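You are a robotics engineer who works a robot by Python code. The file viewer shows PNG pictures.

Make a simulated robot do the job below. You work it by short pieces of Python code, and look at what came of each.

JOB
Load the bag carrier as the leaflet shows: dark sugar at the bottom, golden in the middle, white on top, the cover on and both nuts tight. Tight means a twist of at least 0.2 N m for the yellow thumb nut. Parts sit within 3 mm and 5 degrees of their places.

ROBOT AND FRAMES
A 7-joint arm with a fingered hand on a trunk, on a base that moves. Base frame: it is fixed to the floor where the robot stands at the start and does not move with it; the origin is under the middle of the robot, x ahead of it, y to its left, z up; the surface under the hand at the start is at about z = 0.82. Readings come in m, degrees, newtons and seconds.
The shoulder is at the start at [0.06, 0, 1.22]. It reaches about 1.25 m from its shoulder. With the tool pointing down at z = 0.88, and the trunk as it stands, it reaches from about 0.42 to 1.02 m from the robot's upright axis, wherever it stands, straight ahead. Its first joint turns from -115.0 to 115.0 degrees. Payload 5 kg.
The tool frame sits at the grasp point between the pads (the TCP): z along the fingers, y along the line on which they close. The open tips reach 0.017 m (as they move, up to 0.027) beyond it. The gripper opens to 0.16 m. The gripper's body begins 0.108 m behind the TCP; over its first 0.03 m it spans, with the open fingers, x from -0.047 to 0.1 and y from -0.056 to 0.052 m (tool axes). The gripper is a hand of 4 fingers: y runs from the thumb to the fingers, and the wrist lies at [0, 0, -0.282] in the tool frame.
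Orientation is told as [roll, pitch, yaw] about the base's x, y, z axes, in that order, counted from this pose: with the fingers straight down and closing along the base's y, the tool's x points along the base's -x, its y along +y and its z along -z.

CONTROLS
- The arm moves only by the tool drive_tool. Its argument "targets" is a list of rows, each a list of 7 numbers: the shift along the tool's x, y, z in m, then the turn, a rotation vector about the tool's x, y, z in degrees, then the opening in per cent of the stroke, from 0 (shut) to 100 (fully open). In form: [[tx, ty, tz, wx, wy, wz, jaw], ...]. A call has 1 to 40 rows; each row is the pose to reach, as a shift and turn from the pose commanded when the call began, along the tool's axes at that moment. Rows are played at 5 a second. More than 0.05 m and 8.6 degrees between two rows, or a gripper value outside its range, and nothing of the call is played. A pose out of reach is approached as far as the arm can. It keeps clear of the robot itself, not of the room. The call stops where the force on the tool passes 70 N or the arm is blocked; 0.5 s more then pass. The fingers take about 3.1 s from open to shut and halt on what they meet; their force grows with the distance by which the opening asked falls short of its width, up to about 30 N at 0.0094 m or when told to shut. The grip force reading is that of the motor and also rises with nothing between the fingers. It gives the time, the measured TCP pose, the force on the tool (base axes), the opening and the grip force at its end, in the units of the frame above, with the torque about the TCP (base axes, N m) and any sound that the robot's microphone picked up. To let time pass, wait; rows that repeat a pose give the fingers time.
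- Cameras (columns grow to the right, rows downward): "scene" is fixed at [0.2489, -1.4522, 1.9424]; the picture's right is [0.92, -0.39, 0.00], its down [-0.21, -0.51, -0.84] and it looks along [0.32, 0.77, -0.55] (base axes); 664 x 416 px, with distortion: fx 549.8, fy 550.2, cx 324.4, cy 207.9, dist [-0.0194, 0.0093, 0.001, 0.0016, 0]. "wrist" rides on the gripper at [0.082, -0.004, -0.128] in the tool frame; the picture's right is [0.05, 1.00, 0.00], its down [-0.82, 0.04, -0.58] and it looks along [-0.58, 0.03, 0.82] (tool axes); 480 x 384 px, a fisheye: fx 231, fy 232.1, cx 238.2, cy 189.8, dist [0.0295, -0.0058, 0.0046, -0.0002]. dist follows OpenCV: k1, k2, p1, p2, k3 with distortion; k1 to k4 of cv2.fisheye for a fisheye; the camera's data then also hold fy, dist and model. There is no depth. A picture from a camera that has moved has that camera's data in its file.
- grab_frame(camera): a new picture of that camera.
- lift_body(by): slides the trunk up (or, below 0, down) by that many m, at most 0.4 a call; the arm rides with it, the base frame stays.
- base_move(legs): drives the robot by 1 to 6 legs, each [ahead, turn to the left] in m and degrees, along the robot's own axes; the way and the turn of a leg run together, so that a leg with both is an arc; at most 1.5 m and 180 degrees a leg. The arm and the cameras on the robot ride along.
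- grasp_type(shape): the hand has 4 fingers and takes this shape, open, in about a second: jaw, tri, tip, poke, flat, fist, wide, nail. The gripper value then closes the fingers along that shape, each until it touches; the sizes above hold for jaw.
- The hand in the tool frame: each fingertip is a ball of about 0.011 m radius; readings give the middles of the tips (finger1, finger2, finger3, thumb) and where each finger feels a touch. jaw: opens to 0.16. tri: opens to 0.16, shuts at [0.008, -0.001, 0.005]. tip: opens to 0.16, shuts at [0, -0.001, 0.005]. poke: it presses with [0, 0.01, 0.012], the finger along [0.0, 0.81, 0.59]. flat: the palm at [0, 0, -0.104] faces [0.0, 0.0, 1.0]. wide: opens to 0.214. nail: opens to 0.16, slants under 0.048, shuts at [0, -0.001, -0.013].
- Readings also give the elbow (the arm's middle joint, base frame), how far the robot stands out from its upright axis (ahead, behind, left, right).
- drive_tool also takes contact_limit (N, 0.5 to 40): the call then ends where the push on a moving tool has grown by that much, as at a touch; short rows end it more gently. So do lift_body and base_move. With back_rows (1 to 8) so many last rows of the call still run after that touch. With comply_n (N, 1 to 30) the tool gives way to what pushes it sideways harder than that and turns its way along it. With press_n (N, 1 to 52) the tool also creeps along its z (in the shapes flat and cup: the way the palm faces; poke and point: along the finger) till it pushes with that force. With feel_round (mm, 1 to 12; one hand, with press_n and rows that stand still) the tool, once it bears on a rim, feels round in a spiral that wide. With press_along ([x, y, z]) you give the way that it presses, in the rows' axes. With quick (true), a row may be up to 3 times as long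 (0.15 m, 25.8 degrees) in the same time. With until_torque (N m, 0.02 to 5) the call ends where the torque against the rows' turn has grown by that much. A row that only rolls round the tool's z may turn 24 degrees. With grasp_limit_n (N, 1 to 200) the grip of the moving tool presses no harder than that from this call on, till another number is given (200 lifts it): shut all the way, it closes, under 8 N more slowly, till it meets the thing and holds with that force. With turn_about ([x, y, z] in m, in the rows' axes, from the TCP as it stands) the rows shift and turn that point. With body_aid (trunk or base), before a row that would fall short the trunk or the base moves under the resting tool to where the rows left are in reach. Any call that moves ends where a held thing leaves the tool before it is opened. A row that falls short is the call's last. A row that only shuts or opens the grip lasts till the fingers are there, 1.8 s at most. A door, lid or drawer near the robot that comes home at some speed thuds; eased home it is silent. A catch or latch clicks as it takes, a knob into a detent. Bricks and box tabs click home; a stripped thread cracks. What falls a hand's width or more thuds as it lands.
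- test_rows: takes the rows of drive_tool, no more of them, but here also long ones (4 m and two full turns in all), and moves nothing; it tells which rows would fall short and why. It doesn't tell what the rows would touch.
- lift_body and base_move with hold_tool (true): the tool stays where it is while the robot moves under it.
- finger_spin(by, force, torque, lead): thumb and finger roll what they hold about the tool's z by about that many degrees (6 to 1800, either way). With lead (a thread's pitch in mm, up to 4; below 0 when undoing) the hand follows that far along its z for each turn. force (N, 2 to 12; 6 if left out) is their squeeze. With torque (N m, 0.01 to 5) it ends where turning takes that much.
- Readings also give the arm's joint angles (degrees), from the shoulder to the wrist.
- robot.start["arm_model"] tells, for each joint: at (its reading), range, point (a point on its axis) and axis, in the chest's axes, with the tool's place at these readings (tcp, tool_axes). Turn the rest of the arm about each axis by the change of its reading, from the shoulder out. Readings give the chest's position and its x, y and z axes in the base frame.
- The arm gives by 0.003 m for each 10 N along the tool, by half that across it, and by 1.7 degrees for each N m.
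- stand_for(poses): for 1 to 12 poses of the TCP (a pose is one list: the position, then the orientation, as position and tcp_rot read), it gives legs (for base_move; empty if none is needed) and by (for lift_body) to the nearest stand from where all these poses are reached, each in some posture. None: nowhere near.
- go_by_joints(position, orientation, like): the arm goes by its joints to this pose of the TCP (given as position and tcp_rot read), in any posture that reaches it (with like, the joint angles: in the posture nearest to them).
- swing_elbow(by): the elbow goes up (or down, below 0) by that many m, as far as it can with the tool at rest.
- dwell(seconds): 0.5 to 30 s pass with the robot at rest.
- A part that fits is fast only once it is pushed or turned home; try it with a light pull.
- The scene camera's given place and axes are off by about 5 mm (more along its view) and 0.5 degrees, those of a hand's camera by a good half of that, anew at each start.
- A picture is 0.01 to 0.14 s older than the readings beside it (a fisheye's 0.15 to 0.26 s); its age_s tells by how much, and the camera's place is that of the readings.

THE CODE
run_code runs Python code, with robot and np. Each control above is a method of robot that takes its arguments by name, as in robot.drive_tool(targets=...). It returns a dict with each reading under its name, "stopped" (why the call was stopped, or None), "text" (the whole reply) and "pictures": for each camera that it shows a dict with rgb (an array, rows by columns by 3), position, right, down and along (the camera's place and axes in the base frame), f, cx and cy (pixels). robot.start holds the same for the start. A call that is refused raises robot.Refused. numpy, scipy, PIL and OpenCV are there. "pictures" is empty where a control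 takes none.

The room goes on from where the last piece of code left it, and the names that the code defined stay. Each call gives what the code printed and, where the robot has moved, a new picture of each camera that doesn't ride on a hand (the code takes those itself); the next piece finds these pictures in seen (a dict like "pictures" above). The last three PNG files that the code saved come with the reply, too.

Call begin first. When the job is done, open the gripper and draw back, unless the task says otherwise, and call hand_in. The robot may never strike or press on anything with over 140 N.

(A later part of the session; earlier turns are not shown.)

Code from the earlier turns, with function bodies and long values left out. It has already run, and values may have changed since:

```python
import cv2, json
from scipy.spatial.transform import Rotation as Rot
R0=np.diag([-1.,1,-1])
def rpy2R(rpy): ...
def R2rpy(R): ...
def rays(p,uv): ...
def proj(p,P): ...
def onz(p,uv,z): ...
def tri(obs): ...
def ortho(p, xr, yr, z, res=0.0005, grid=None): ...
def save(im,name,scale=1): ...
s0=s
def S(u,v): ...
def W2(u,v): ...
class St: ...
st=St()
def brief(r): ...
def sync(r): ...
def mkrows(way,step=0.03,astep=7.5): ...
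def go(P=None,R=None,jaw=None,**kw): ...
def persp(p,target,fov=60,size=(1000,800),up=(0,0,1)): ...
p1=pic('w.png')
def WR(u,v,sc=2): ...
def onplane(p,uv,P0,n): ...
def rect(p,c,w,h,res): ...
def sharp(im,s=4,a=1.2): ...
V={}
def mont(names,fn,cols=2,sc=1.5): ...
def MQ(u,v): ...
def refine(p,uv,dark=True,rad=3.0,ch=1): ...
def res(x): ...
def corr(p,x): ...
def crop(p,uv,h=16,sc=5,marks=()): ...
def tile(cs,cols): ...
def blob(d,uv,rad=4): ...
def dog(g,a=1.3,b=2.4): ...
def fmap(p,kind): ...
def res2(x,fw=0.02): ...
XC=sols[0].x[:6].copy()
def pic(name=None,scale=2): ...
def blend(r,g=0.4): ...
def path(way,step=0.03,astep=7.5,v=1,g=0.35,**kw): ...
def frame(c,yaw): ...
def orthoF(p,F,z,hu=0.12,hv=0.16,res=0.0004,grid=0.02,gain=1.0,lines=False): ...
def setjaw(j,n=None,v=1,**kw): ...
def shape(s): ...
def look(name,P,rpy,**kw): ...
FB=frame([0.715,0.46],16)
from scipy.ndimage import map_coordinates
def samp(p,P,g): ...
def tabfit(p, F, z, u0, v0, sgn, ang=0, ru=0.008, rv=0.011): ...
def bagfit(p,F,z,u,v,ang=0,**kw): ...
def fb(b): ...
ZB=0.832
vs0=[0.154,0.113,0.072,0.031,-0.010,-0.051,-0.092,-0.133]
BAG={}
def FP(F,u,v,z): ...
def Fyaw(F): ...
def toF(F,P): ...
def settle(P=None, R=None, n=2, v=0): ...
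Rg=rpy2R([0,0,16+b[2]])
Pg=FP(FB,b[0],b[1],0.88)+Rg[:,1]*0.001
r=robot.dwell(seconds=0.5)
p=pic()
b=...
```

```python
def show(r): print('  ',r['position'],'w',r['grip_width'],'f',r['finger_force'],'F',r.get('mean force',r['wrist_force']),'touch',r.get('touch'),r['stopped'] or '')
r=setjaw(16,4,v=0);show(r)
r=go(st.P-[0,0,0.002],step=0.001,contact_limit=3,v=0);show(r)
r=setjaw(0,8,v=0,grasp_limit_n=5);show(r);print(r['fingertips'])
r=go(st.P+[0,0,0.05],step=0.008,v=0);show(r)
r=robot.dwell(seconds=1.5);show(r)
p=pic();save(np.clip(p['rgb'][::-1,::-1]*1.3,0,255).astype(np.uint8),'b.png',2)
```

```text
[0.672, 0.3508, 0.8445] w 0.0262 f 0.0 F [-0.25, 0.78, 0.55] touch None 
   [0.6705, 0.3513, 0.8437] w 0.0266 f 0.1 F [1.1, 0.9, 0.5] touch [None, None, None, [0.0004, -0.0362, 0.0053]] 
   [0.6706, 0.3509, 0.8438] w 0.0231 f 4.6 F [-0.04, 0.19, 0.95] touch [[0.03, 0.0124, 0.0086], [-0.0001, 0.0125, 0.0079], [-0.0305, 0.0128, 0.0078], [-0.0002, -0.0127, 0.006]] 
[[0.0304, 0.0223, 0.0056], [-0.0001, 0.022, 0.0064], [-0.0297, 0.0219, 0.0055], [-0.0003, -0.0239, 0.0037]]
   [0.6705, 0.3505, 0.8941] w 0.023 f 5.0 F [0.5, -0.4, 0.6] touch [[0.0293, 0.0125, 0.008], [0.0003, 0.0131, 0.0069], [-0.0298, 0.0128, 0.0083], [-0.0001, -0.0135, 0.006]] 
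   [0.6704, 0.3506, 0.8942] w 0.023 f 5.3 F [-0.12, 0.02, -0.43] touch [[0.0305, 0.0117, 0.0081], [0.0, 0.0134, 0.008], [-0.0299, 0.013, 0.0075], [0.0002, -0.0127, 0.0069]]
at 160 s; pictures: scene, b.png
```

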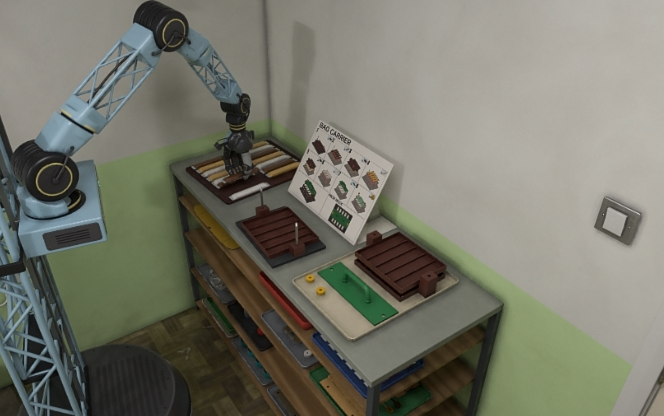

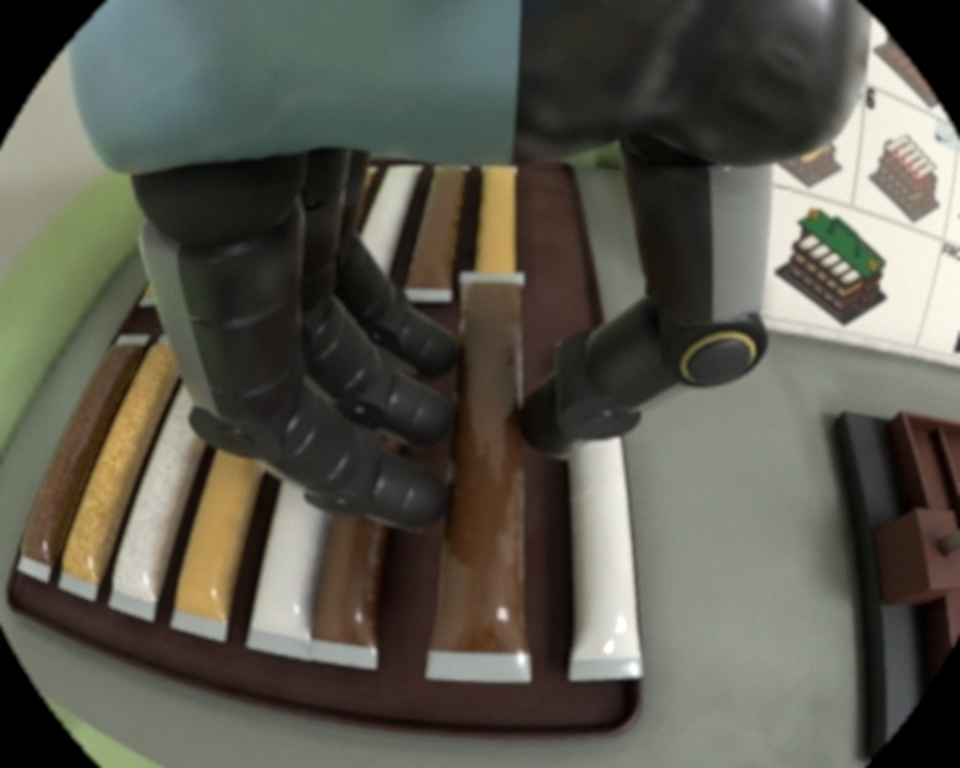

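```python
ps=[];Ms=[]
for k,q in V.items():
    Rt=rpy2R(q['rot']);M=np.stack([q['right'],q['down'],q['along']],1)
    ps.append(Rt.T@(q['position']-q['tcp']));Ms.append(Rt.T@M)
CP=np.mean(ps,0);CM=Rot.from_matrix(Ms).mean().as_matrix();print(CP*1000,np.std(ps,0)*1000,len(ps))
def cam_at(p,P,R):
    q=dict(p);q['position']=np.array(P)+R@CP;q['right'],q['down'],q['along']=(R@CM).T;return q
F00=frame([0,0],0)
def inhand(p,u=0.0,zt=0.0108):
    return bagfit(cam_at(p,[0,0,0],R0),F00,-zt,u,0,ru=0.012,rv=0.008)
h=inhand(p);print('in hand',fb(h))
FC=frame([0.7007,0.0003],8.8)
Rc=rpy2R([0,0,8.8-h[2]])
def place_pose(F,u,v,z,h,flip=False):
    yaw=Fyaw(F)-h[2]-(180 if flip else 0);R=rpy2R([0,0,yaw]);a=np.radians(yaw)
    off=np.array([h[0]*np.cos(a)-h[1]*np.sin(a),h[0]*np.sin(a)+h[1]*np.cos(a),0])
    return FP(F,u,v,z)-off,R
P,R=place_pose(FC,0,0,0.88,h)
path([([st.P[0],st.P[1],1.0],None,0),([P[0],P[1],1.0],R,0),(P,R,0)],g=0)
settle(P,R,3,1)
r=go(P-[0,0,0.04],step=0.002,contact_limit=2,v=0);show(r)
r=robot.dwell(seconds=1);show(r)
p=pic();save(np.clip(p['rgb'][::-1,::-1]*1.4,0,255).astype(np.uint8),'b.png',2);print(fb(inhand(p)))
```

```text
[  84.4914   -1.5208 -133.7537] [0.9088 0.8071 0.7461] 33
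in hand u -0.1 v -0.0 ang 0.7 len 171.3 q 35
time_s 164.7 | position [0.7022, -0.003, 0.8821] | tcp_rot [-0.1, 0.1, 7.8] | wrist_force [-0.6, 0.5, 0.4] | wrist_torque [-0.02, -0.01, -0.05] | grip_width 0.023 | finger_force 4.9 | stopped: None
  err [ 1.4 -3.4  2.2] [-0.2  -0.03 -0.33]
  err [-0.2 -1.5  1.2] [ 0.31 -0.06  0.27]
  err [ 0.9  0.6 -0.2] [ 0.31 -0.06  0.27]
   [0.6992, 0.0031, 0.8657] w 0.0231 f 5.1 F [-0.8, -0.3, 0.2] touch [[0.0308, 0.0163, 0.0131], [-0.0002, 0.0125, 0.0081], [-0.0299, 0.0126, 0.0081], [0.0005, -0.0139, 0.0061]] stopped in row 9: the force on the tool changed by as much as was asked; the commanded pose now lies on the row's line, as far along as the tool got
   [0.6992, 0.0031, 0.8657] w 0.0231 f 4.5 F [0.15, -0.23, 0.96] touch [[0.0308, 0.0151, 0.0129], [-0.0007, 0.0122, 0.0076], [-0.0301, 0.0126, 0.0077], [0.0001, -0.0139, 0.0064]] 
u 0.0 v -0.5 ang 0.3 len 171.5 q 61
at 171 s; pictures: scene, b.png
```

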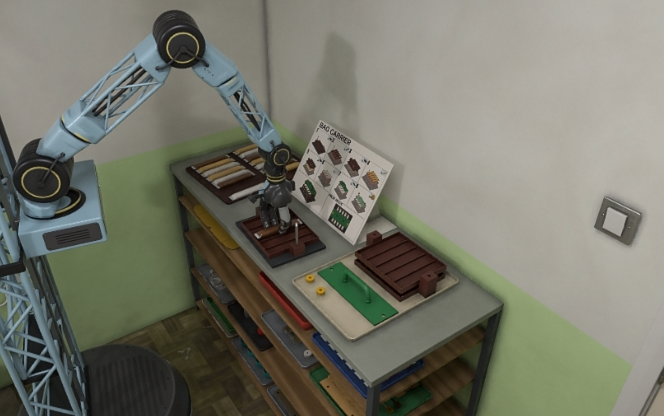

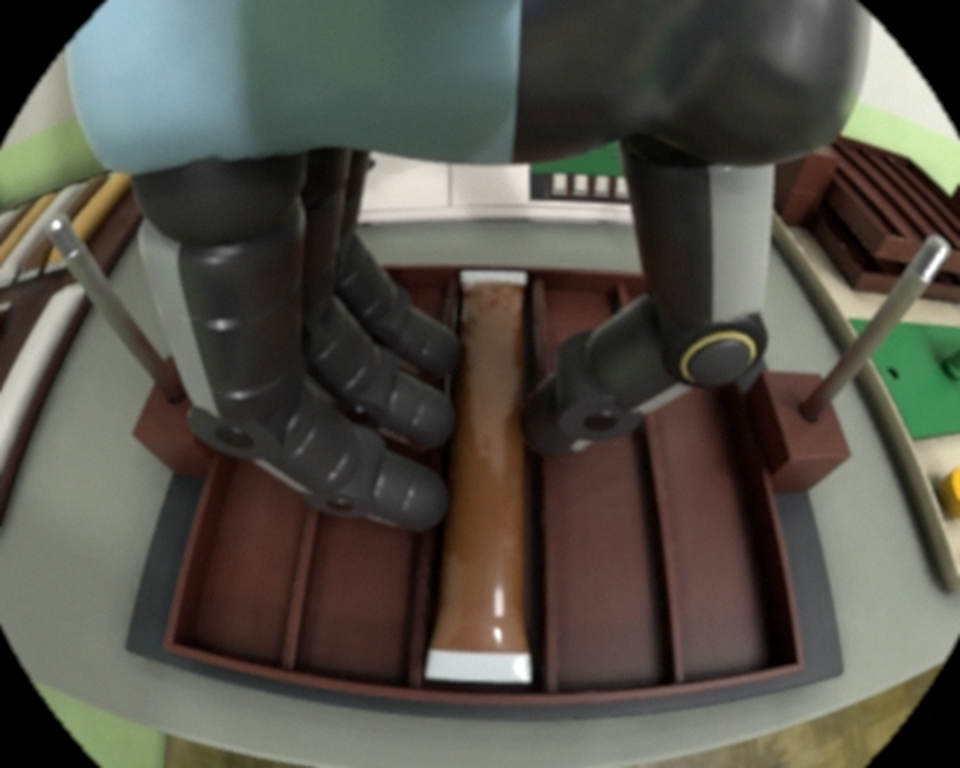

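```python
def campose(p):
    M=np.stack([p['right'],p['down'],p['along']],1);R=M@CM.T
    return p['position']-R@CP,R
def path(way,step=0.03,astep=7.5,v=1,g=0.0,**kw):
    rows,P,R,j=mkrows(way,step,astep)
    r=robot.drive_tool(targets=rows,**kw)
    st.jaw=j;st.last=r
    if r['stopped'] and "lies on the row's line" in r['stopped']:
        A=np.array([[0.]*6]+[x[:6] for x in rows]);q=st.R.T@(np.array(r['position'])-st.P);qr=np.degrees(Rot.from_matrix(st.R.T@rpy2R(r['tcp_rot'])).as_rotvec())
        t=np.linspace(0,len(rows),len(rows)*40+1);B=np.stack([np.interp(t,np.arange(len(A)),A[:,i]) for i in range(6)],1)
        k=(((B[:,:3]-q)/0.001)**2).sum(1)+(((B[:,3:]-qr)/0.2)**2).sum(1);x=B[k.argmin()]
        st.P=st.P+st.R@x[:3];st.R=st.R@Rot.from_rotvec(np.radians(x[3:])).as_matrix()
    elif r['stopped'] or 'press_n' in kw or 'comply_n' in kw or np.linalg.norm(np.array(r['position'])-P)>0.01: sync(r)
    else:
        st.P,st.R=P,R
        if g: blend(r,g)
    if v==1: brief(r)
    if v==2: print(r['text'])
    return r
go(st.P+[0,0,0.012],step=0.004,v=0)
P0=st.P.copy();EX=[]
for d in [(0,0,0),(0,-1,0),(0,-2,0),(0,-3,0),(0,-4,0),(0,-6,0),(0,-5,0),(0,-4,0),(0,-3,0),(0,-1,0),(1,-1,0),(2,-1,0),(4,-1,0),(3,-1,0),(2,-1,0),(0,-1,0),(0,-1,1),(0,-1,2),(0,-1,4),(0,-1,3),(0,-1,2),(0,-1,0)]:
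    go(P0+np.array(d)/1000,v=0);r=robot.dwell(seconds=0.5);p=pic();Pc,Rc_=campose(p);EX.append((d,p))
    print(d,((np.array(r['position'])-P0)*1000).round(1),((Pc-P0)*1000).round(1),r['tcp_rot'],R2rpy(Rc_).round(2))
print(P0,R2rpy(st.R))
```

```text
(0, 0, 0) [ 2.2  0.  -2.4] [ 1.4 -0.4 -3. ] [0.3, -0.2, 8.4] [ 0.26 -0.22  8.32]
(0, -1, 0) [ 0.9 -0.1 -0.6] [ 0.7 -2.6 -2.1] [0.3, -0.2, 8.4] [ 0.29 -0.24  8.21]
(0, -2, 0) [ 0.7 -2.7 -1.2] [ 1.4 -3.1 -1.5] [0.3, -0.2, 8.4] [ 0.27 -0.28  8.24]
(0, -3, 0) [-0.5 -3.2 -2.3] [-1.4 -3.3 -1.1] [0.3, -0.2, 8.4] [ 0.3  -0.23  8.42]
(0, -4, 0) [ 0.  -3.7 -1.3] [ 0.5 -4.9 -1. ] [0.3, -0.2, 8.4] [ 0.26 -0.34  8.28]
(0, -6, 0) [-0.8 -6.  -1.6] [ 0.7 -6.7 -0.1] [0.3, -0.2, 8.4] [ 0.3  -0.29  8.35]
(0, -5, 0) [-0.5 -5.4 -0.7] [-0.5 -6.2 -1.6] [0.3, -0.1, 8.4] [ 0.31 -0.22  8.34]
(0, -4, 0) [-0.5 -5.4 -0.7] [-0.6 -6.2 -1.6] [0.3, -0.1, 8.4] [ 0.31 -0.23  8.34]
(0, -3, 0) [ 0.6 -3.6 -0.6] [-0.5 -3.7 -1.3] [0.3, -0.2, 8.4] [ 0.27 -0.15  8.31]
(0, -1, 0) [ 1.  -1.9 -0.6] [ 0.5 -2.  -0.3] [0.3, -0.2, 8.4] [ 0.25 -0.27  8.32]
(1, -1, 0) [ 2.3 -1.6 -0.5] [ 1.5 -2.1 -1.3] [0.3, -0.2, 8.4] [ 0.32 -0.22  8.37]
(2, -1, 0) [ 2.  -0.7 -1.5] [ 3.  -1.3 -0.8] [0.3, -0.2, 8.4] [ 0.28 -0.3   8.26]
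(4, -1, 0) [ 5.1 -2.  -2.3] [ 4.8 -1.9 -0.9] [0.3, -0.1, 8.4] [ 0.25 -0.31  8.22]
(3, -1, 0) [ 4.4 -1.8 -1.7] [ 3.5 -1.5 -1.4] [0.3, -0.2, 8.4] [ 0.32 -0.24  8.27]
(2, -1, 0) [ 1.8 -1.2 -0.3] [ 2.  -1.8 -1.5] [0.3, -0.2, 8.4] [ 0.32 -0.32  8.26]
(0, -1, 0) [ 0.3 -1.3 -0.5] [ 0.7 -1.9 -2.8] [0.3, -0.2, 8.4] [ 0.3  -0.28  8.33]
(0, -1, 1) [ 0.4 -1.3 -0.5] [ 0.6 -2.1 -1.4] [0.3, -0.1, 8.4] [ 0.27 -0.16  8.3 ]
(0, -1, 2) [ 1.  -1.8  1.8] [ 1.1 -1.1  0.2] [0.3, -0.1, 8.4] [ 0.23 -0.25  8.3 ]
(0, -1, 4) [ 0.5 -3.1  2.5] [-0.2 -1.9  1.8] [0.3, -0.1, 8.4] [ 0.34 -0.23  8.27]
(0, -1, 3) [ 0.  -2.1  1.4] [ 0.4 -1.5  1. ] [0.3, -0.2, 8.4] [ 0.45 -0.31  8.32]
(0, -1, 2) [ 0.2 -2.1  0.8] [ 0.7 -1.6  1.4] [0.3, -0.2, 8.4] [ 0.28 -0.29  8.21]
(0, -1, 0) [ 0.1 -1.3 -0.1] [ 0.9 -1.5 -0.4] [0.3, -0.2, 8.4] [ 0.28 -0.23  8.25]
[0.6992 0.0031 0.8777] [ 0.3 -0.1  8.4]
at 194 s; pictures: scene
```

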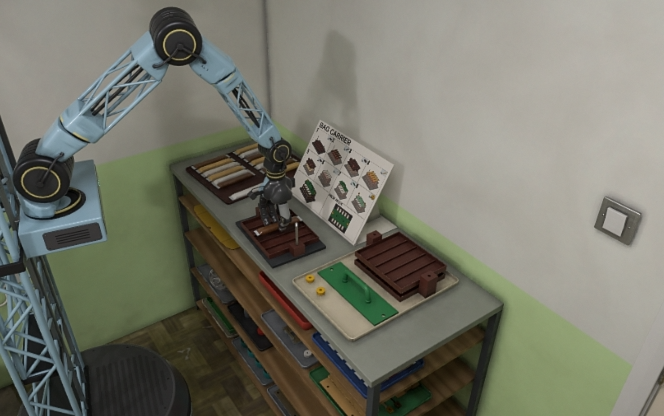

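```python
def meas():
    r=robot.dwell(seconds=0.5);p=pic();Pc,Rc_=campose(p);st.last=r
    Pm=(np.array(r['position'])+Pc)/2;Rm=Rot.from_matrix([rpy2R(r['tcp_rot']),Rc_]).mean().as_matrix()
    return Pm,Rm,p,r
def approach(P,R,dzs=(0.03,0.02,0.012,0.006),v=1,rg=0.5):
    # step down to the pose; a running mean of the readings corrects my book-keeping
    P=np.array(P,float)
    for i,dz in enumerate(dzs):
        go(P+[0,0,dz],R,v=0,step=0.02);Pm,Rm,p,r=meas();e=Pm-st.P;er=Rot.from_matrix(Rm@st.R.T).as_rotvec()
        g=[0.9,0.55,0.4,0.3,0.25,0.2,0.2,0.2][i]
        st.P=st.P+g*e;st.R=Rot.from_rotvec(er*g*rg).as_matrix()@st.R
        if v: print('  err',(e*1000).round(1),np.degrees(er).round(2))
    return p
h=inhand(EX[-1][1]);print(fb(h))
P,R=place_pose(FC,0,0,0.870,h)
approach(P,R,(0.012,0.008,0.004,0))
r=go(P-[0,0,0.012],R,step=0.001,contact_limit=2,v=0);show(r)
Pm,Rm,p,r=meas();show(r);print(toF(FC,Pm),st.P)
```

```text
u 0.0 v -0.4 ang 0.2 len 171.3 q 31
  err [ 0.6 -1.9 -0.4] [-0.16 -0.01 -0.27]
  err [-0.3 -0.3  1.4] [-0.2  -0.   -0.27]
  err [-0.2  1.2 -0. ] [-0.17  0.   -0.25]
  err [ 0.2  0.9 -0.6] [-0.19 -0.05 -0.25]
   [0.7003, 0.0027, 0.8641] w 0.0216 f 5.4 F [-0.4, 0.2, 1.0] touch [[0.03, 0.015, 0.013], [-0.0004, 0.0133, 0.0094], [-0.0298, 0.013, 0.0078], [-0.0005, -0.0141, 0.007]] stopped in row 7: the force on the tool changed by as much as was asked; the commanded pose now lies on the row's line, as far along as the tool got
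   [0.7003, 0.0008, 0.865] w 0.0216 f 5.2 F [-0.06, -0.22, 0.58] touch [[0.0297, 0.0147, 0.0133], [0.0003, 0.0126, 0.0082], [-0.0298, 0.0132, 0.0079], [-0.0005, -0.014, 0.0069]] 
[-0.0005  0.0002  0.8647] [0.7007 0.0008 0.8642]
at 201 s; pictures: scene
```

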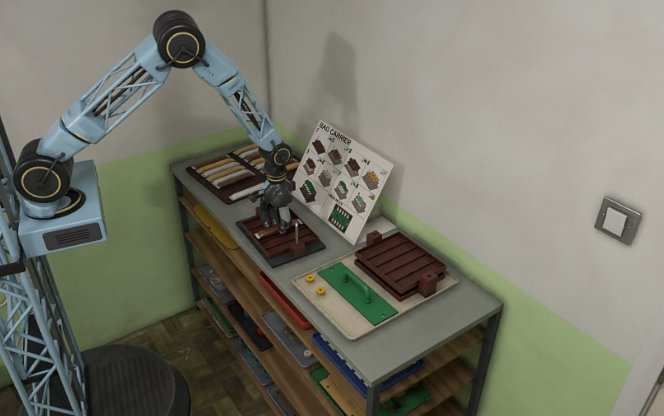

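```python
print(fb(inhand(p)))
go(st.P+[0,0,0.001],v=0)
r=setjaw(18,4,v=0);show(r)
p_rel=pic()
go(st.P+[0,0,0.04],step=0.01,v=0)
go(FP(FC,0.03,0,0.97),rpy2R([0,15,8.8]),50,v=0);Pm,Rm,pa,r=meas()
for z in (0.838,0.841,0.844,0.847): print(z,fb(bagfit(p_rel,FC,z,0,0)),'|',fb(bagfit(pa,FC,z,0,0)))
save(tile([orthoF(q,FC,0.842,gain=1.5,res=0.0005) for q in [p_rel,pa]],2),'a.png')
```

```text
u -0.4 v -0.4 ang 0.4 len 171.0 q 64
   [0.7012, 0.0001, 0.8653] w 0.0264 f 0.0 F [0.12, 0.11, -0.13] touch None 
0.838 u 3.1 v -0.4 ang -0.9 len 175.8 q -13 | u 0.3 v -0.6 ang -0.9 len 175.8 q 68
0.841 u 3.0 v -0.4 ang -0.9 len 175.8 q 63 | u 0.0 v -0.6 ang -0.9 len 175.8 q 70
0.844 u 1.3 v -0.4 ang -0.9 len 175.8 q 76 | u -0.1 v -0.6 ang -0.9 len 174.3 q 71
0.847 u -0.5 v -0.4 ang -0.9 len 172.5 q 79 | u -0.4 v -0.6 ang -0.9 len 172.3 q 73
at 206 s; pictures: scene, a.png
```

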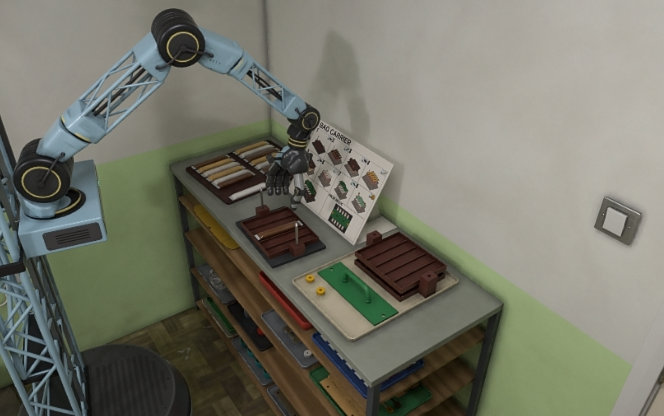

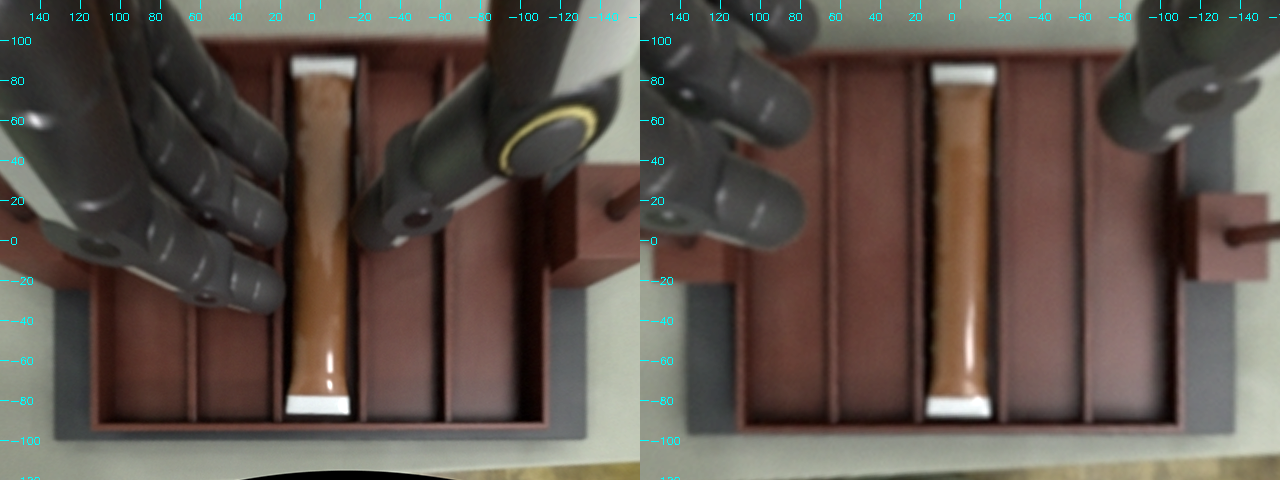

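```python
A=onz(V['b1'],[WR(353,645),WR(347,760)],0);B=onz(V['c1'],[WR(220,600),WR(211,760)],0);print(A,B)
print([toF(FB,a) for a in np.r_[A,B]])
Xc,e=tri([(s0,(271,121)),(V['c1'],WR(75,203)),(corr(p1,XC),WR(55,415))]);print('corner',Xc,e,toF(FB,Xc))
zg=Xc[2]
for k,uvs in [('t1',[MQ(950,147),MQ(1190,150),MQ(1330,172)]),('b2',[MQ(270,690),MQ(480,700)])]:
    print(k,onz(V[k],uvs,zg))
print('scene back',onz(s0,[(400,213),(600,345),(290,134)],zg))
print('scene left',onz(s0,[(120,163),(200,139)],zg))
print('table back edge',onz(V['t1'],[MQ(970,199),MQ(1200,199)],0.82),onz(V['b2'],[MQ(260,736),MQ(480,745)],0.82))
print('table left edge',onz(V['b2'],[MQ(133,1100),MQ(150,980)],0.82))
FT=frame([0.7,0],12)
save(orthoF(V['b2'],FB,0.82,0.32,0.32,res=0.0007,grid=0.04),'a.png')
```

```text
[[0.3213 0.6431 0.    ]
 [0.0165 0.5769 0.    ]] [[ 0.3538  0.6503  0.    ]
 [-0.1006  0.5478  0.    ]]
[array([-0.3279,  0.2845,  0.    ]), array([-0.6392,  0.3049,  0.    ]), array([-0.2948,  0.2825,  0.    ]), array([-0.7598,  0.3092,  0.    ])]
corner [0.8883 0.6663 0.9193] [array([0.3, 5.7]), array([ 5.7, 10.4]), array([ 0.5, -4.6])] [0.2234 0.1506 0.9193]
t1 [[ 1.0965 -0.1221  0.9193]
 [ 1.1554 -0.3893  0.9193]
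 [ 1.1967 -0.5799  0.9193]]
b2 [[0.925  0.6469 0.9193]
 [0.9825 0.4267 0.9193]]
scene back [[ 1.0728 -0.1451  0.9193]
 [ 1.2393 -0.8467  0.9193]
 [ 0.9392  0.5657  0.9193]]
scene left [[0.2433 0.5822 0.9193]
 [0.575  0.6682 0.9193]]
table back edge [[ 1.0991 -0.1194  0.82  ]
 [ 1.1783 -0.4271  0.82  ]] [[0.9331 0.6915 0.82  ]
 [1.0116 0.4033 0.82  ]]
table left edge [[0.4525 0.6562 0.82  ]
 [0.5955 0.6822 0.82  ]]
at 206 s; pictures: a.png
```

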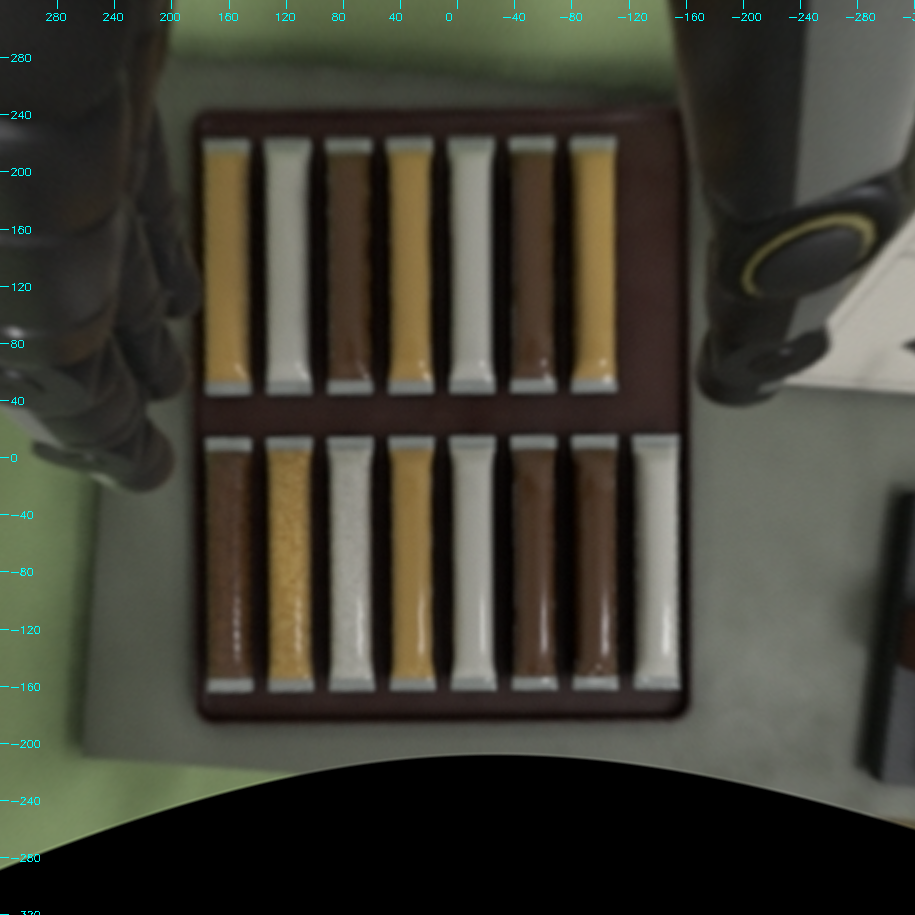

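```python
ZB=0.833
def travel(P,R,jaw=None,z=1.0,v=0):
    z=max(z,st.P[2]);way=[]
    if st.P[2]<z-1e-4: way.append(([st.P[0],st.P[1],z],None,None))
    way.append(([P[0],P[1],max(z,P[2])],R,jaw))
    if P[2]<z: way.append((P,R,jaw))
    rows,_,_,_=mkrows(way,0.035,8)
    if len(rows)<=40: r=path(way,0.035,8,v=v)
    else:
        for w in way: r=path([w],0.035,8,v=v)
    if r['stopped'] or 'out of reach' in r['text']: print('TRAVEL',r['text'])
    return r
def survey_store(keys=None,img='o.png'):
    travel(FP(FB,0.0,0.0,1.0),rpy2R([0,15,16]),100);Pm,Rm,p,r=meas();e=Pm-st.P;st.P=st.P+0.8*e
    im=orthoF(p,frame(FP(FB,0.03,0,0),16),ZB,0.22,0.19,gain=1.3,res=0.0005,grid=None)
    for k in keys or list(BAG):
        b=BAG[k];n=bagfit(p,FB,ZB,b[0],b[1],b[2],rv=0.014);ok=n[4]>15 and abs(n[3]-0.172)<0.004
        print(k,fb(n),'' if ok else 'BAD')
        if ok: BAG[k]=n
        for s in(-1,1):
            a=np.radians(n[2]);uu=n[0]+s*n[3]/2*np.cos(a);vv=n[1]+s*n[3]/2*np.sin(a)
            cv2.circle(im,(int((0.19-vv)/0.0005),int((0.25-uu)/0.0005)),3,(0,255,255),-1)
        cv2.putText(im,k,(int((0.19-n[1])/0.0005)-10,int((0.25-n[0])/0.0005)),0,0.5,(0,255,255),1)
    if img: save(im,img)
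    return p
del BAG['F6'];BAG['F5'][1]=-0.0376;BAG['F7'][1]=-0.1438
p=survey_store()
```

```text
F0 u -75.4 v 153.2 ang 0.3 len 172.0 q 56 
F1 u -75.0 v 112.0 ang 0.3 len 172.0 q 57 
F2 u -74.7 v 70.9 ang 0.4 len 171.8 q 63 
F3 u -74.5 v 29.6 ang 0.4 len 172.0 q 62 
F4 u -74.1 v -11.0 ang 0.3 len 171.8 q 31 
F5 u -73.5 v -39.2 ang 0.4 len 171.8 q 28 
F7 u -73.6 v -145.4 ang 0.3 len 172.3 q 45 
B0 u 125.8 v 153.9 ang 0.7 len 172.5 q 28 
B1 u 126.0 v 113.2 ang 0.5 len 172.8 q 40 
B2 u 126.3 v 72.0 ang 0.3 len 172.8 q 43 
B3 u 126.8 v 30.9 ang 0.4 len 172.8 q 42 
B4 u 126.9 v -10.3 ang 0.3 len 172.8 q 49 
B5 u 127.4 v -51.5 ang 0.3 len 172.8 q 44 
B6 u 127.5 v -92.6 ang 0.2 len 172.8 q 46
at 210 s; pictures: scene, o.png
```

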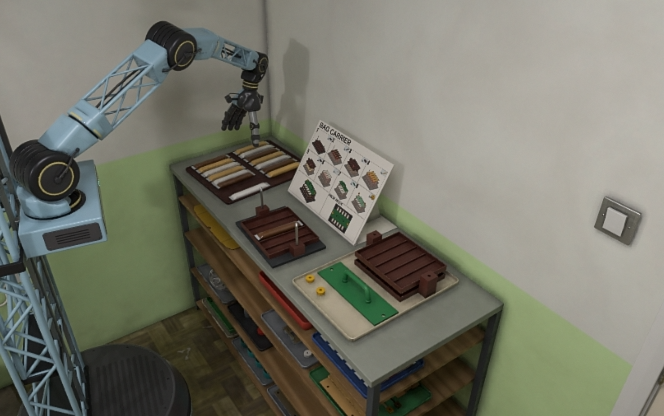

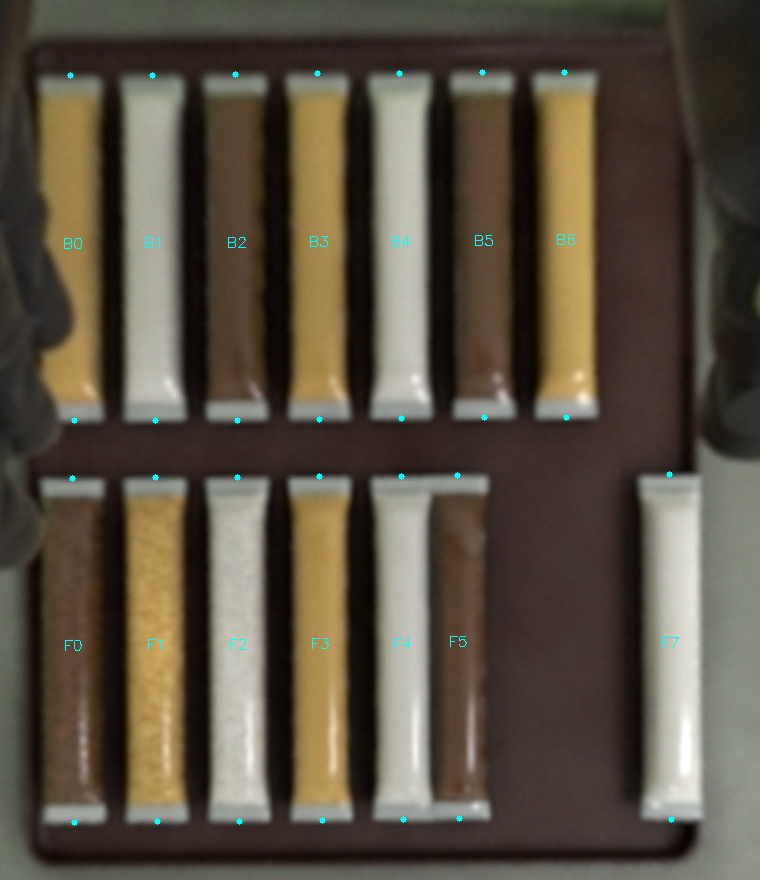

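```python
def drag(k,dv,bias=0.003,extra=0.0005):
    b=BAG[k];R=rpy2R([0,0,16+b[2]]);s=np.sign(dv)
    P=FP(FB,b[0],b[1]-0.011-s*bias,0.866)
    travel(P+[0,0,0.04],R,0,z=0.93);setjaw(0,10,v=0);approach(P,R,(0.02,0.008,0),v=0)
    r=go(P-[0,0,0.016],R,step=0.001,contact_limit=2,v=0);show(r)
    go(st.P-[0,0,extra],v=0);r=robot.dwell(seconds=0.5);show(r)
    r=go(st.P+FB[2]*dv,step=0.003,v=0);show(r)
    go(st.P+[0,0,0.04],step=0.01,v=0)
    BAG[k][1]+=dv
drag('F5',-0.036)
p=survey_store(['F4','F5','F7'])
```

```text
[0.6577, 0.395, 0.8634] w 0.0 f 5.1 F [0.2, -0.5, 1.8] touch None stopped in row 5: the force on the tool changed by as much as was asked; the commanded pose now lies on the row's line, as far along as the tool got
   [0.6577, 0.395, 0.8634] w 0.0 f 4.6 F [-0.42, -0.35, 0.54] touch None 
   [0.6686, 0.3611, 0.8625] w 0.0 f 4.4 F [-0.2, 0.4, -0.1] touch None 
F4 u -74.5 v -10.5 ang 0.3 len 171.8 q 31 
F5 u -74.0 v -58.5 ang 0.4 len 172.5 q -0 BAD
F7 u -74.1 v -145.2 ang 0.3 len 172.3 q 43
at 227 s; pictures: scene, o.png
```

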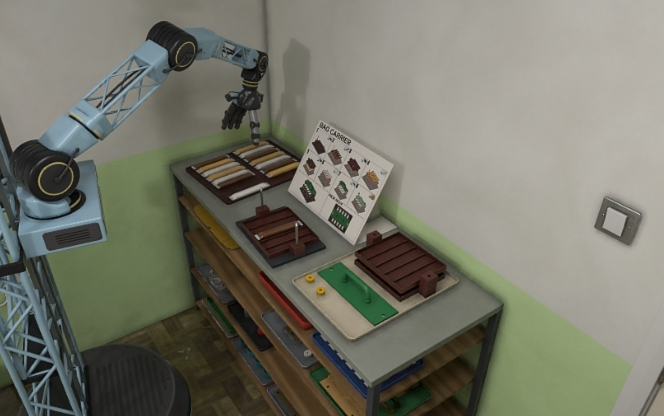

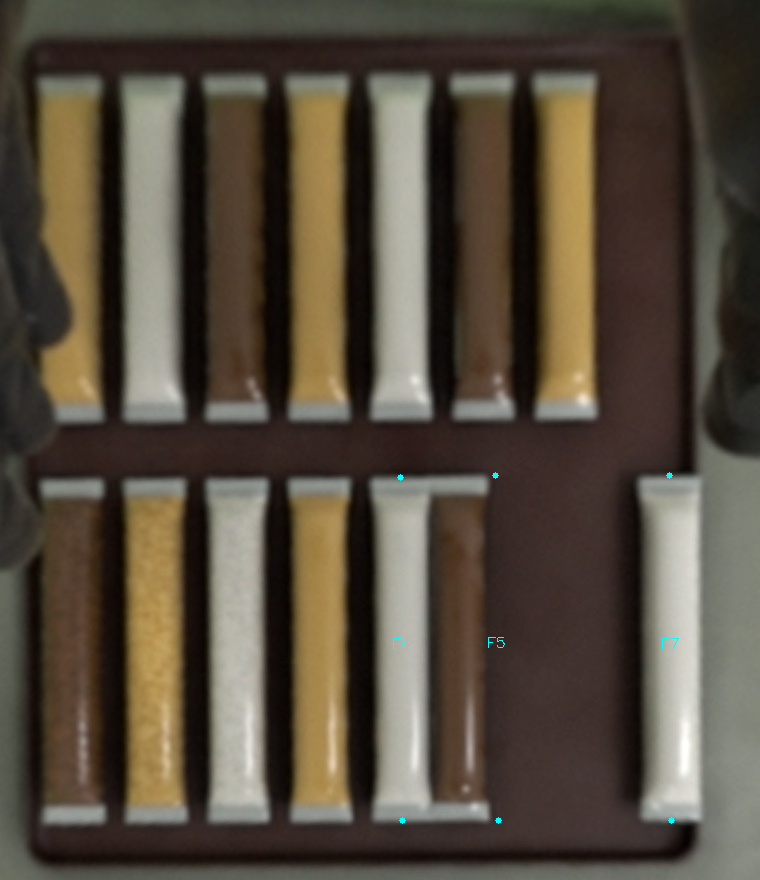

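```python
def touched(r): return [i for i,t in enumerate(r.get('touch') or []) if t is not None]
def feel_down(maxd,step=0.001,need=1,fmax=2.0):
    for i in range(int(round(maxd/step))):
        go(st.P-[0,0,step],v=0);r=robot.dwell(seconds=0.5)
        if len(touched(r))>=need or r['mean force'][2]>fmax: break
    return r
def drag(k,dv,bias=0.003,extra=0.0007,z0=0.862):
    b=BAG[k];R=rpy2R([0,0,16+b[2]]);s=np.sign(dv)
    P=FP(FB,b[0],b[1]-0.011-s*bias,z0)
    travel(P+[0,0,0.04],R,0,z=0.93);setjaw(0,10,v=0);approach(P,R,(0.02,0.008,0),v=0)
    r=feel_down(0.012,need=2);show(r);print(st.P)
    go(st.P-[0,0,extra],v=0);r=robot.dwell(seconds=0.5);show(r)
    r=go(st.P+FB[2]*dv,step=0.003,v=0,contact_limit=8);show(r)
    go(st.P+[0,0,0.04],step=0.01,v=0)
    BAG[k][1]+=dv
BAG['F5'][1]=-0.0385
drag('F5',-0.036)
p=survey_store(['F4','F5','F7'])
```

```text
[0.6562, 0.3959, 0.8635] w 0.0001 f 5.4 F [0.98, -1.0, 3.48] touch None 
[0.657  0.3953 0.8616]
   [0.6563, 0.3961, 0.8633] w 0.0001 f 4.9 F [-0.59, -0.77, 5.7] touch None 
   [0.6688, 0.3611, 0.8623] w 0.0001 f 5.2 F [1.3, 0.6, -0.1] touch None 
F4 u -73.4 v -9.9 ang 0.4 len 172.3 q 33 
F5 u -72.5 v -57.7 ang 0.4 len 172.5 q -1 BAD
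F7 u -72.9 v -145.1 ang 0.4 len 172.5 q 44
at 243 s; pictures: scene, o.png
```

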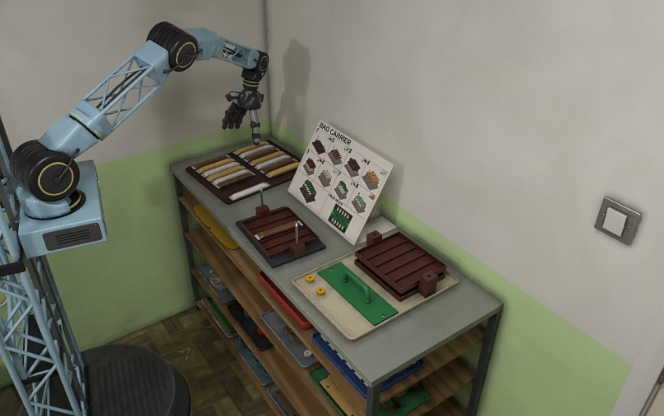

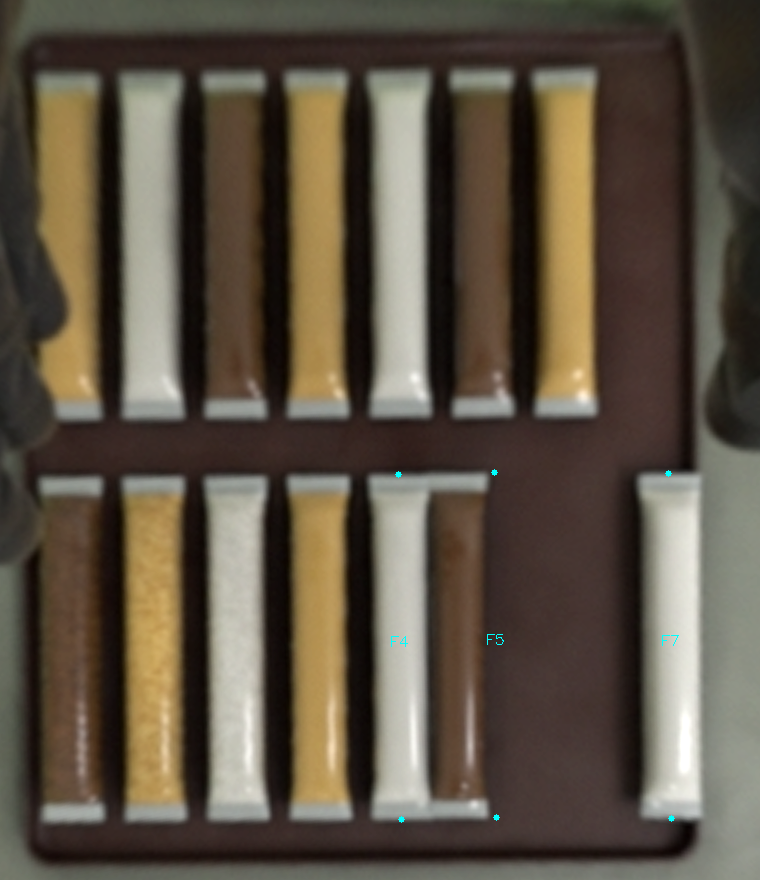

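```python
BAG['F5'][1]=-0.0385
def toolcam(p): return cam_at(p,[0,0,0],np.eye(3))
q=toolcam(EX[-1][1])
for n_,uv,x in [('f1 tip',(420,500),0.03),('f1 DIP',(338,503),0.040),('f1 PIP',(235,436),0.041),('f2 DIP',(362,410),0.010),('th IP',(600,420),0.013),('th MP',(718,356),0.016),('th tip',(552,420),0.0)]:
    print(n_,onplane(q,[WR(*uv)],np.array([x,0,0]),np.array([1.,0,0]))[0]*1000)
def prof(q,x):
    Y,Z=np.meshgrid(np.arange(0.11,-0.11,-0.00025),np.arange(-0.06,0.05,0.00025))
    uv=proj(q,np.stack([np.full(Y.size,x),Y.ravel(),Z.ravel()],1)).astype(np.float32)
    im=np.clip(cv2.remap(q['rgb'],uv[:,0].reshape(Y.shape),uv[:,1].reshape(Y.shape),cv2.INTER_CUBIC)*1.8,0,255).astype(np.uint8)
    for y in range(-100,101,20):cv2.putText(im,'|%d'%y,(int((110-y)*4),12),0,0.4,(0,255,255),1)
    for z in range(-40,41,10):cv2.putText(im,'-%d'%z,(0,int((z+60)*4)+4),0,0.4,(0,255,255),1)
    return im
save(np.vstack([prof(q,0.03),prof(q,0.0)]),'a.png')
```

```text
f1 tip [30.     20.7313  8.004 ]
f1 DIP [ 40.      41.8017 -10.4222]
f1 PIP [ 41.      56.2392 -49.515 ]
f2 DIP [ 10.      39.1073 -13.7761]
th IP [ 13.     -33.8686 -18.4821]
th MP [ 16.     -56.2414 -54.0966]
th tip [  0.     -22.7189   3.5331]
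at 243 s; pictures: a.png
```

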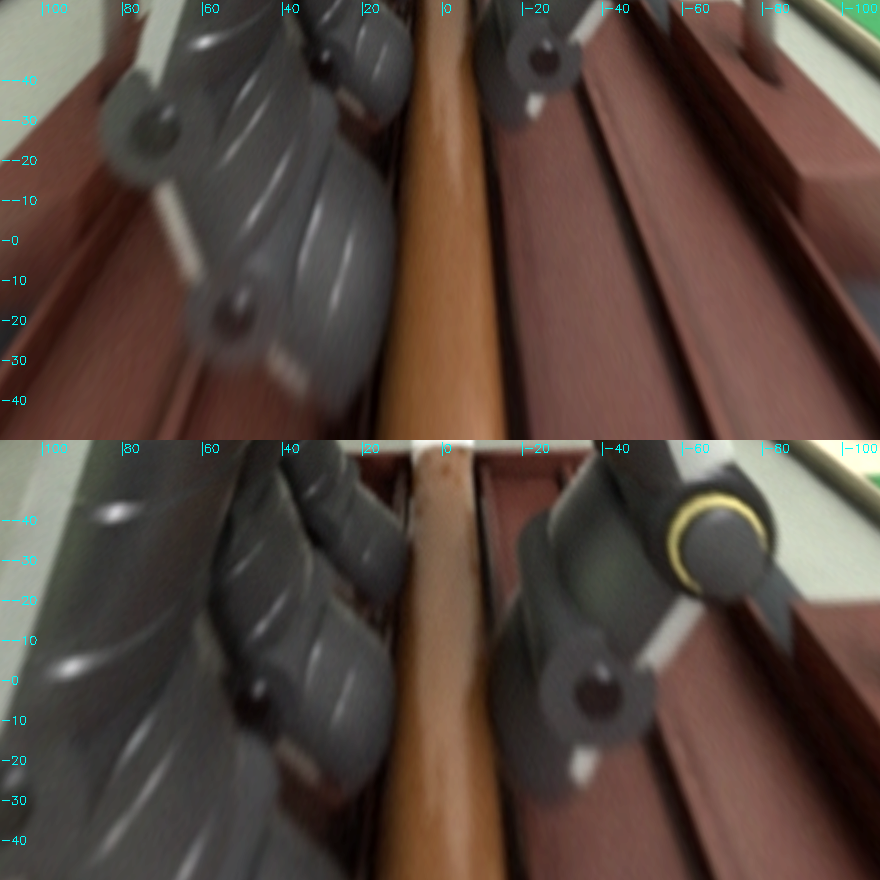

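```python
def drag(k,dv,jaw=28,z=0.8598,sh=0.008):
    # fingers push toward -v, the thumb pushes toward +v
    b=BAG[k];R=rpy2R([0,0,16+b[2]]);half=jaw*0.0008
    v=b[1]+sh-(half+0.010) if dv<0 else b[1]-sh+(half+0.0125)
    P=FP(FB,b[0],v,0.866)
    travel(P+[0,0,0.04],R,jaw,z=0.93);setjaw(jaw,10,v=0);approach(P,R,(0.02,0.008,0),v=0)
    r=feel_down(0.010,need=1,fmax=1.2);show(r);print(st.P)
    go(st.P-[0,0,0.0005],v=0);r=robot.dwell(seconds=0.5);show(r)
    r=go(st.P+FB[2]*dv,step=0.003,v=0,contact_limit=8);show(r)
    p=pic('a.png')
    go(st.P+[0,0,0.04],step=0.01,v=0)
    BAG[k][1]+=dv*0.8
drag('F5',-0.028)
p=survey_store(['F4','F5','F7'])
```

```text
[0.6593, 0.379, 0.8606] w 0.0448 f 0.0 F [-0.38, 0.37, 0.69] touch [None, [-0.0003, 0.031, 0.0185], [-0.029, 0.03, 0.016], None] 
[0.6609 0.3792 0.8604]
   [0.6593, 0.379, 0.8606] w 0.0448 f 0.1 F [0.06, 0.33, 0.89] touch [None, [-0.0001, 0.0308, 0.0181], [-0.0292, 0.0302, 0.0163], None] 
   [0.6676, 0.3515, 0.8595] w 0.0449 f 0.1 F [0.3, 0.0, 1.2] touch None 
F4 u -73.6 v -8.4 ang 0.4 len 171.8 q 61 
F5 u -73.4 v -67.4 ang 0.3 len 171.8 q 59 
F7 u -73.1 v -142.8 ang 0.4 len 172.3 q 45
at 263 s; pictures: scene, a.png, o.png
```

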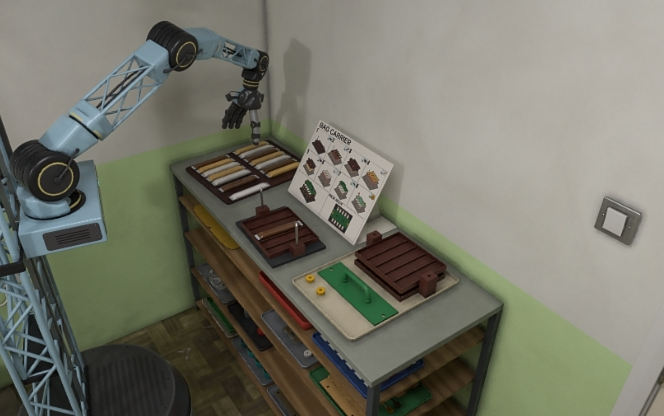

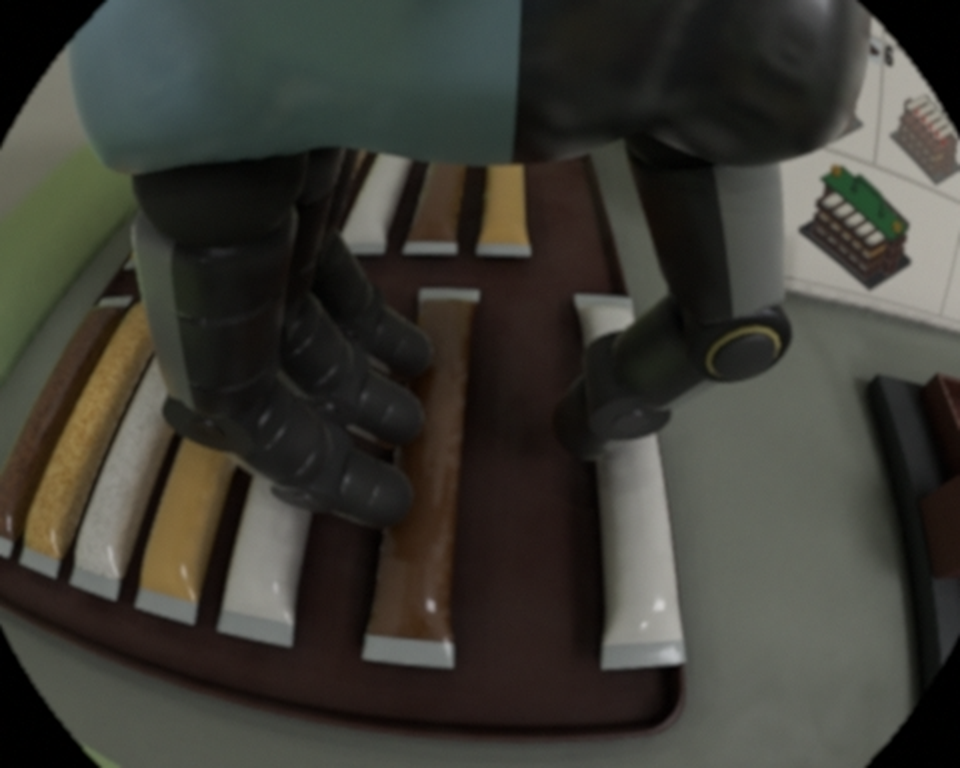

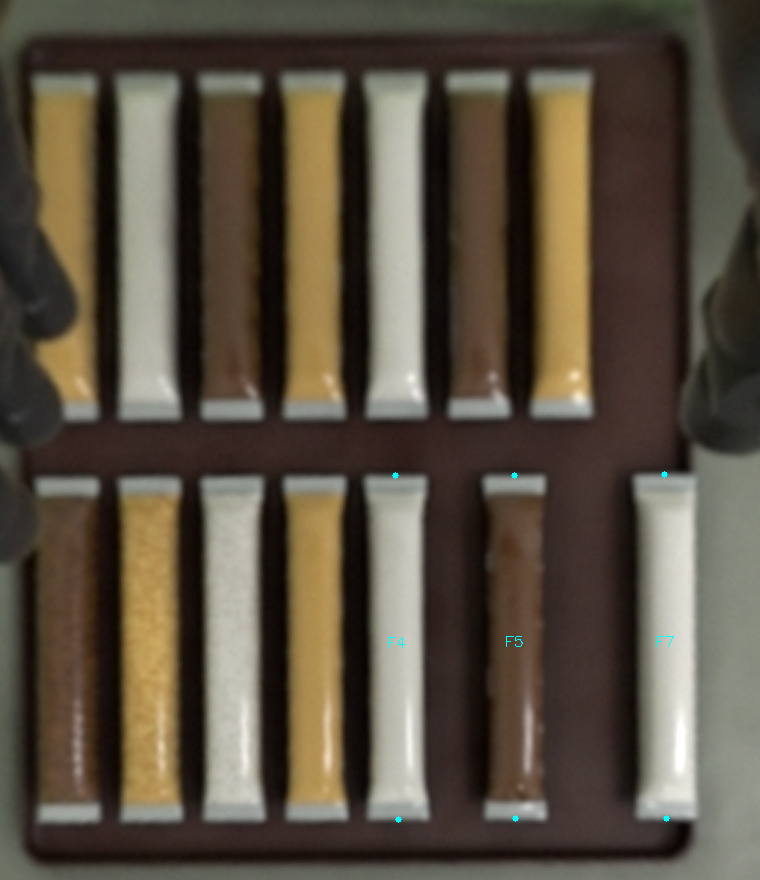

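```python
def side(p,v0,hu=0.03,z0=0.83,z1=0.98,res=0.0004,axis='auto'):
    c=FP(FC,0,v0,0);d=c-p['position'];d[2]=0;d/=np.linalg.norm(d);t=np.array([d[1],-d[0],0])
    T,Z=np.meshgrid(np.arange(-hu,hu,res),np.arange(z1,z0,-res))
    P=c+T.ravel()[:,None]*t;P[:,2]=Z.ravel();uv=proj(p,P).astype(np.float32)
    im=np.clip(cv2.remap(p['rgb'],uv[:,0].reshape(T.shape),uv[:,1].reshape(T.shape),cv2.INTER_CUBIC)*1.4,0,255).astype(np.uint8)
    for z in np.arange(z0+0.01,z1,0.01):cv2.putText(im,'-%d'%round(z*1000),(0,int((z1-z)/res)+3),0,0.33,(0,255,255),1)
    cv2.line(im,(int(hu/res),0),(int(hu/res),15),(0,255,255),1)
    return im
save(tile([side(EX[-1][1],0.124),side(EX[-1][1],-0.124),side(V['c3'],0.124),side(V['c4'],-0.124),side(V['c5'],0.124),side(V['n2'],-0.124),side(V['b1'],0.124),side(V['k9'],-0.124)],8),'a.png',1.25)
```

```text
at 263 s; pictures: a.png
```

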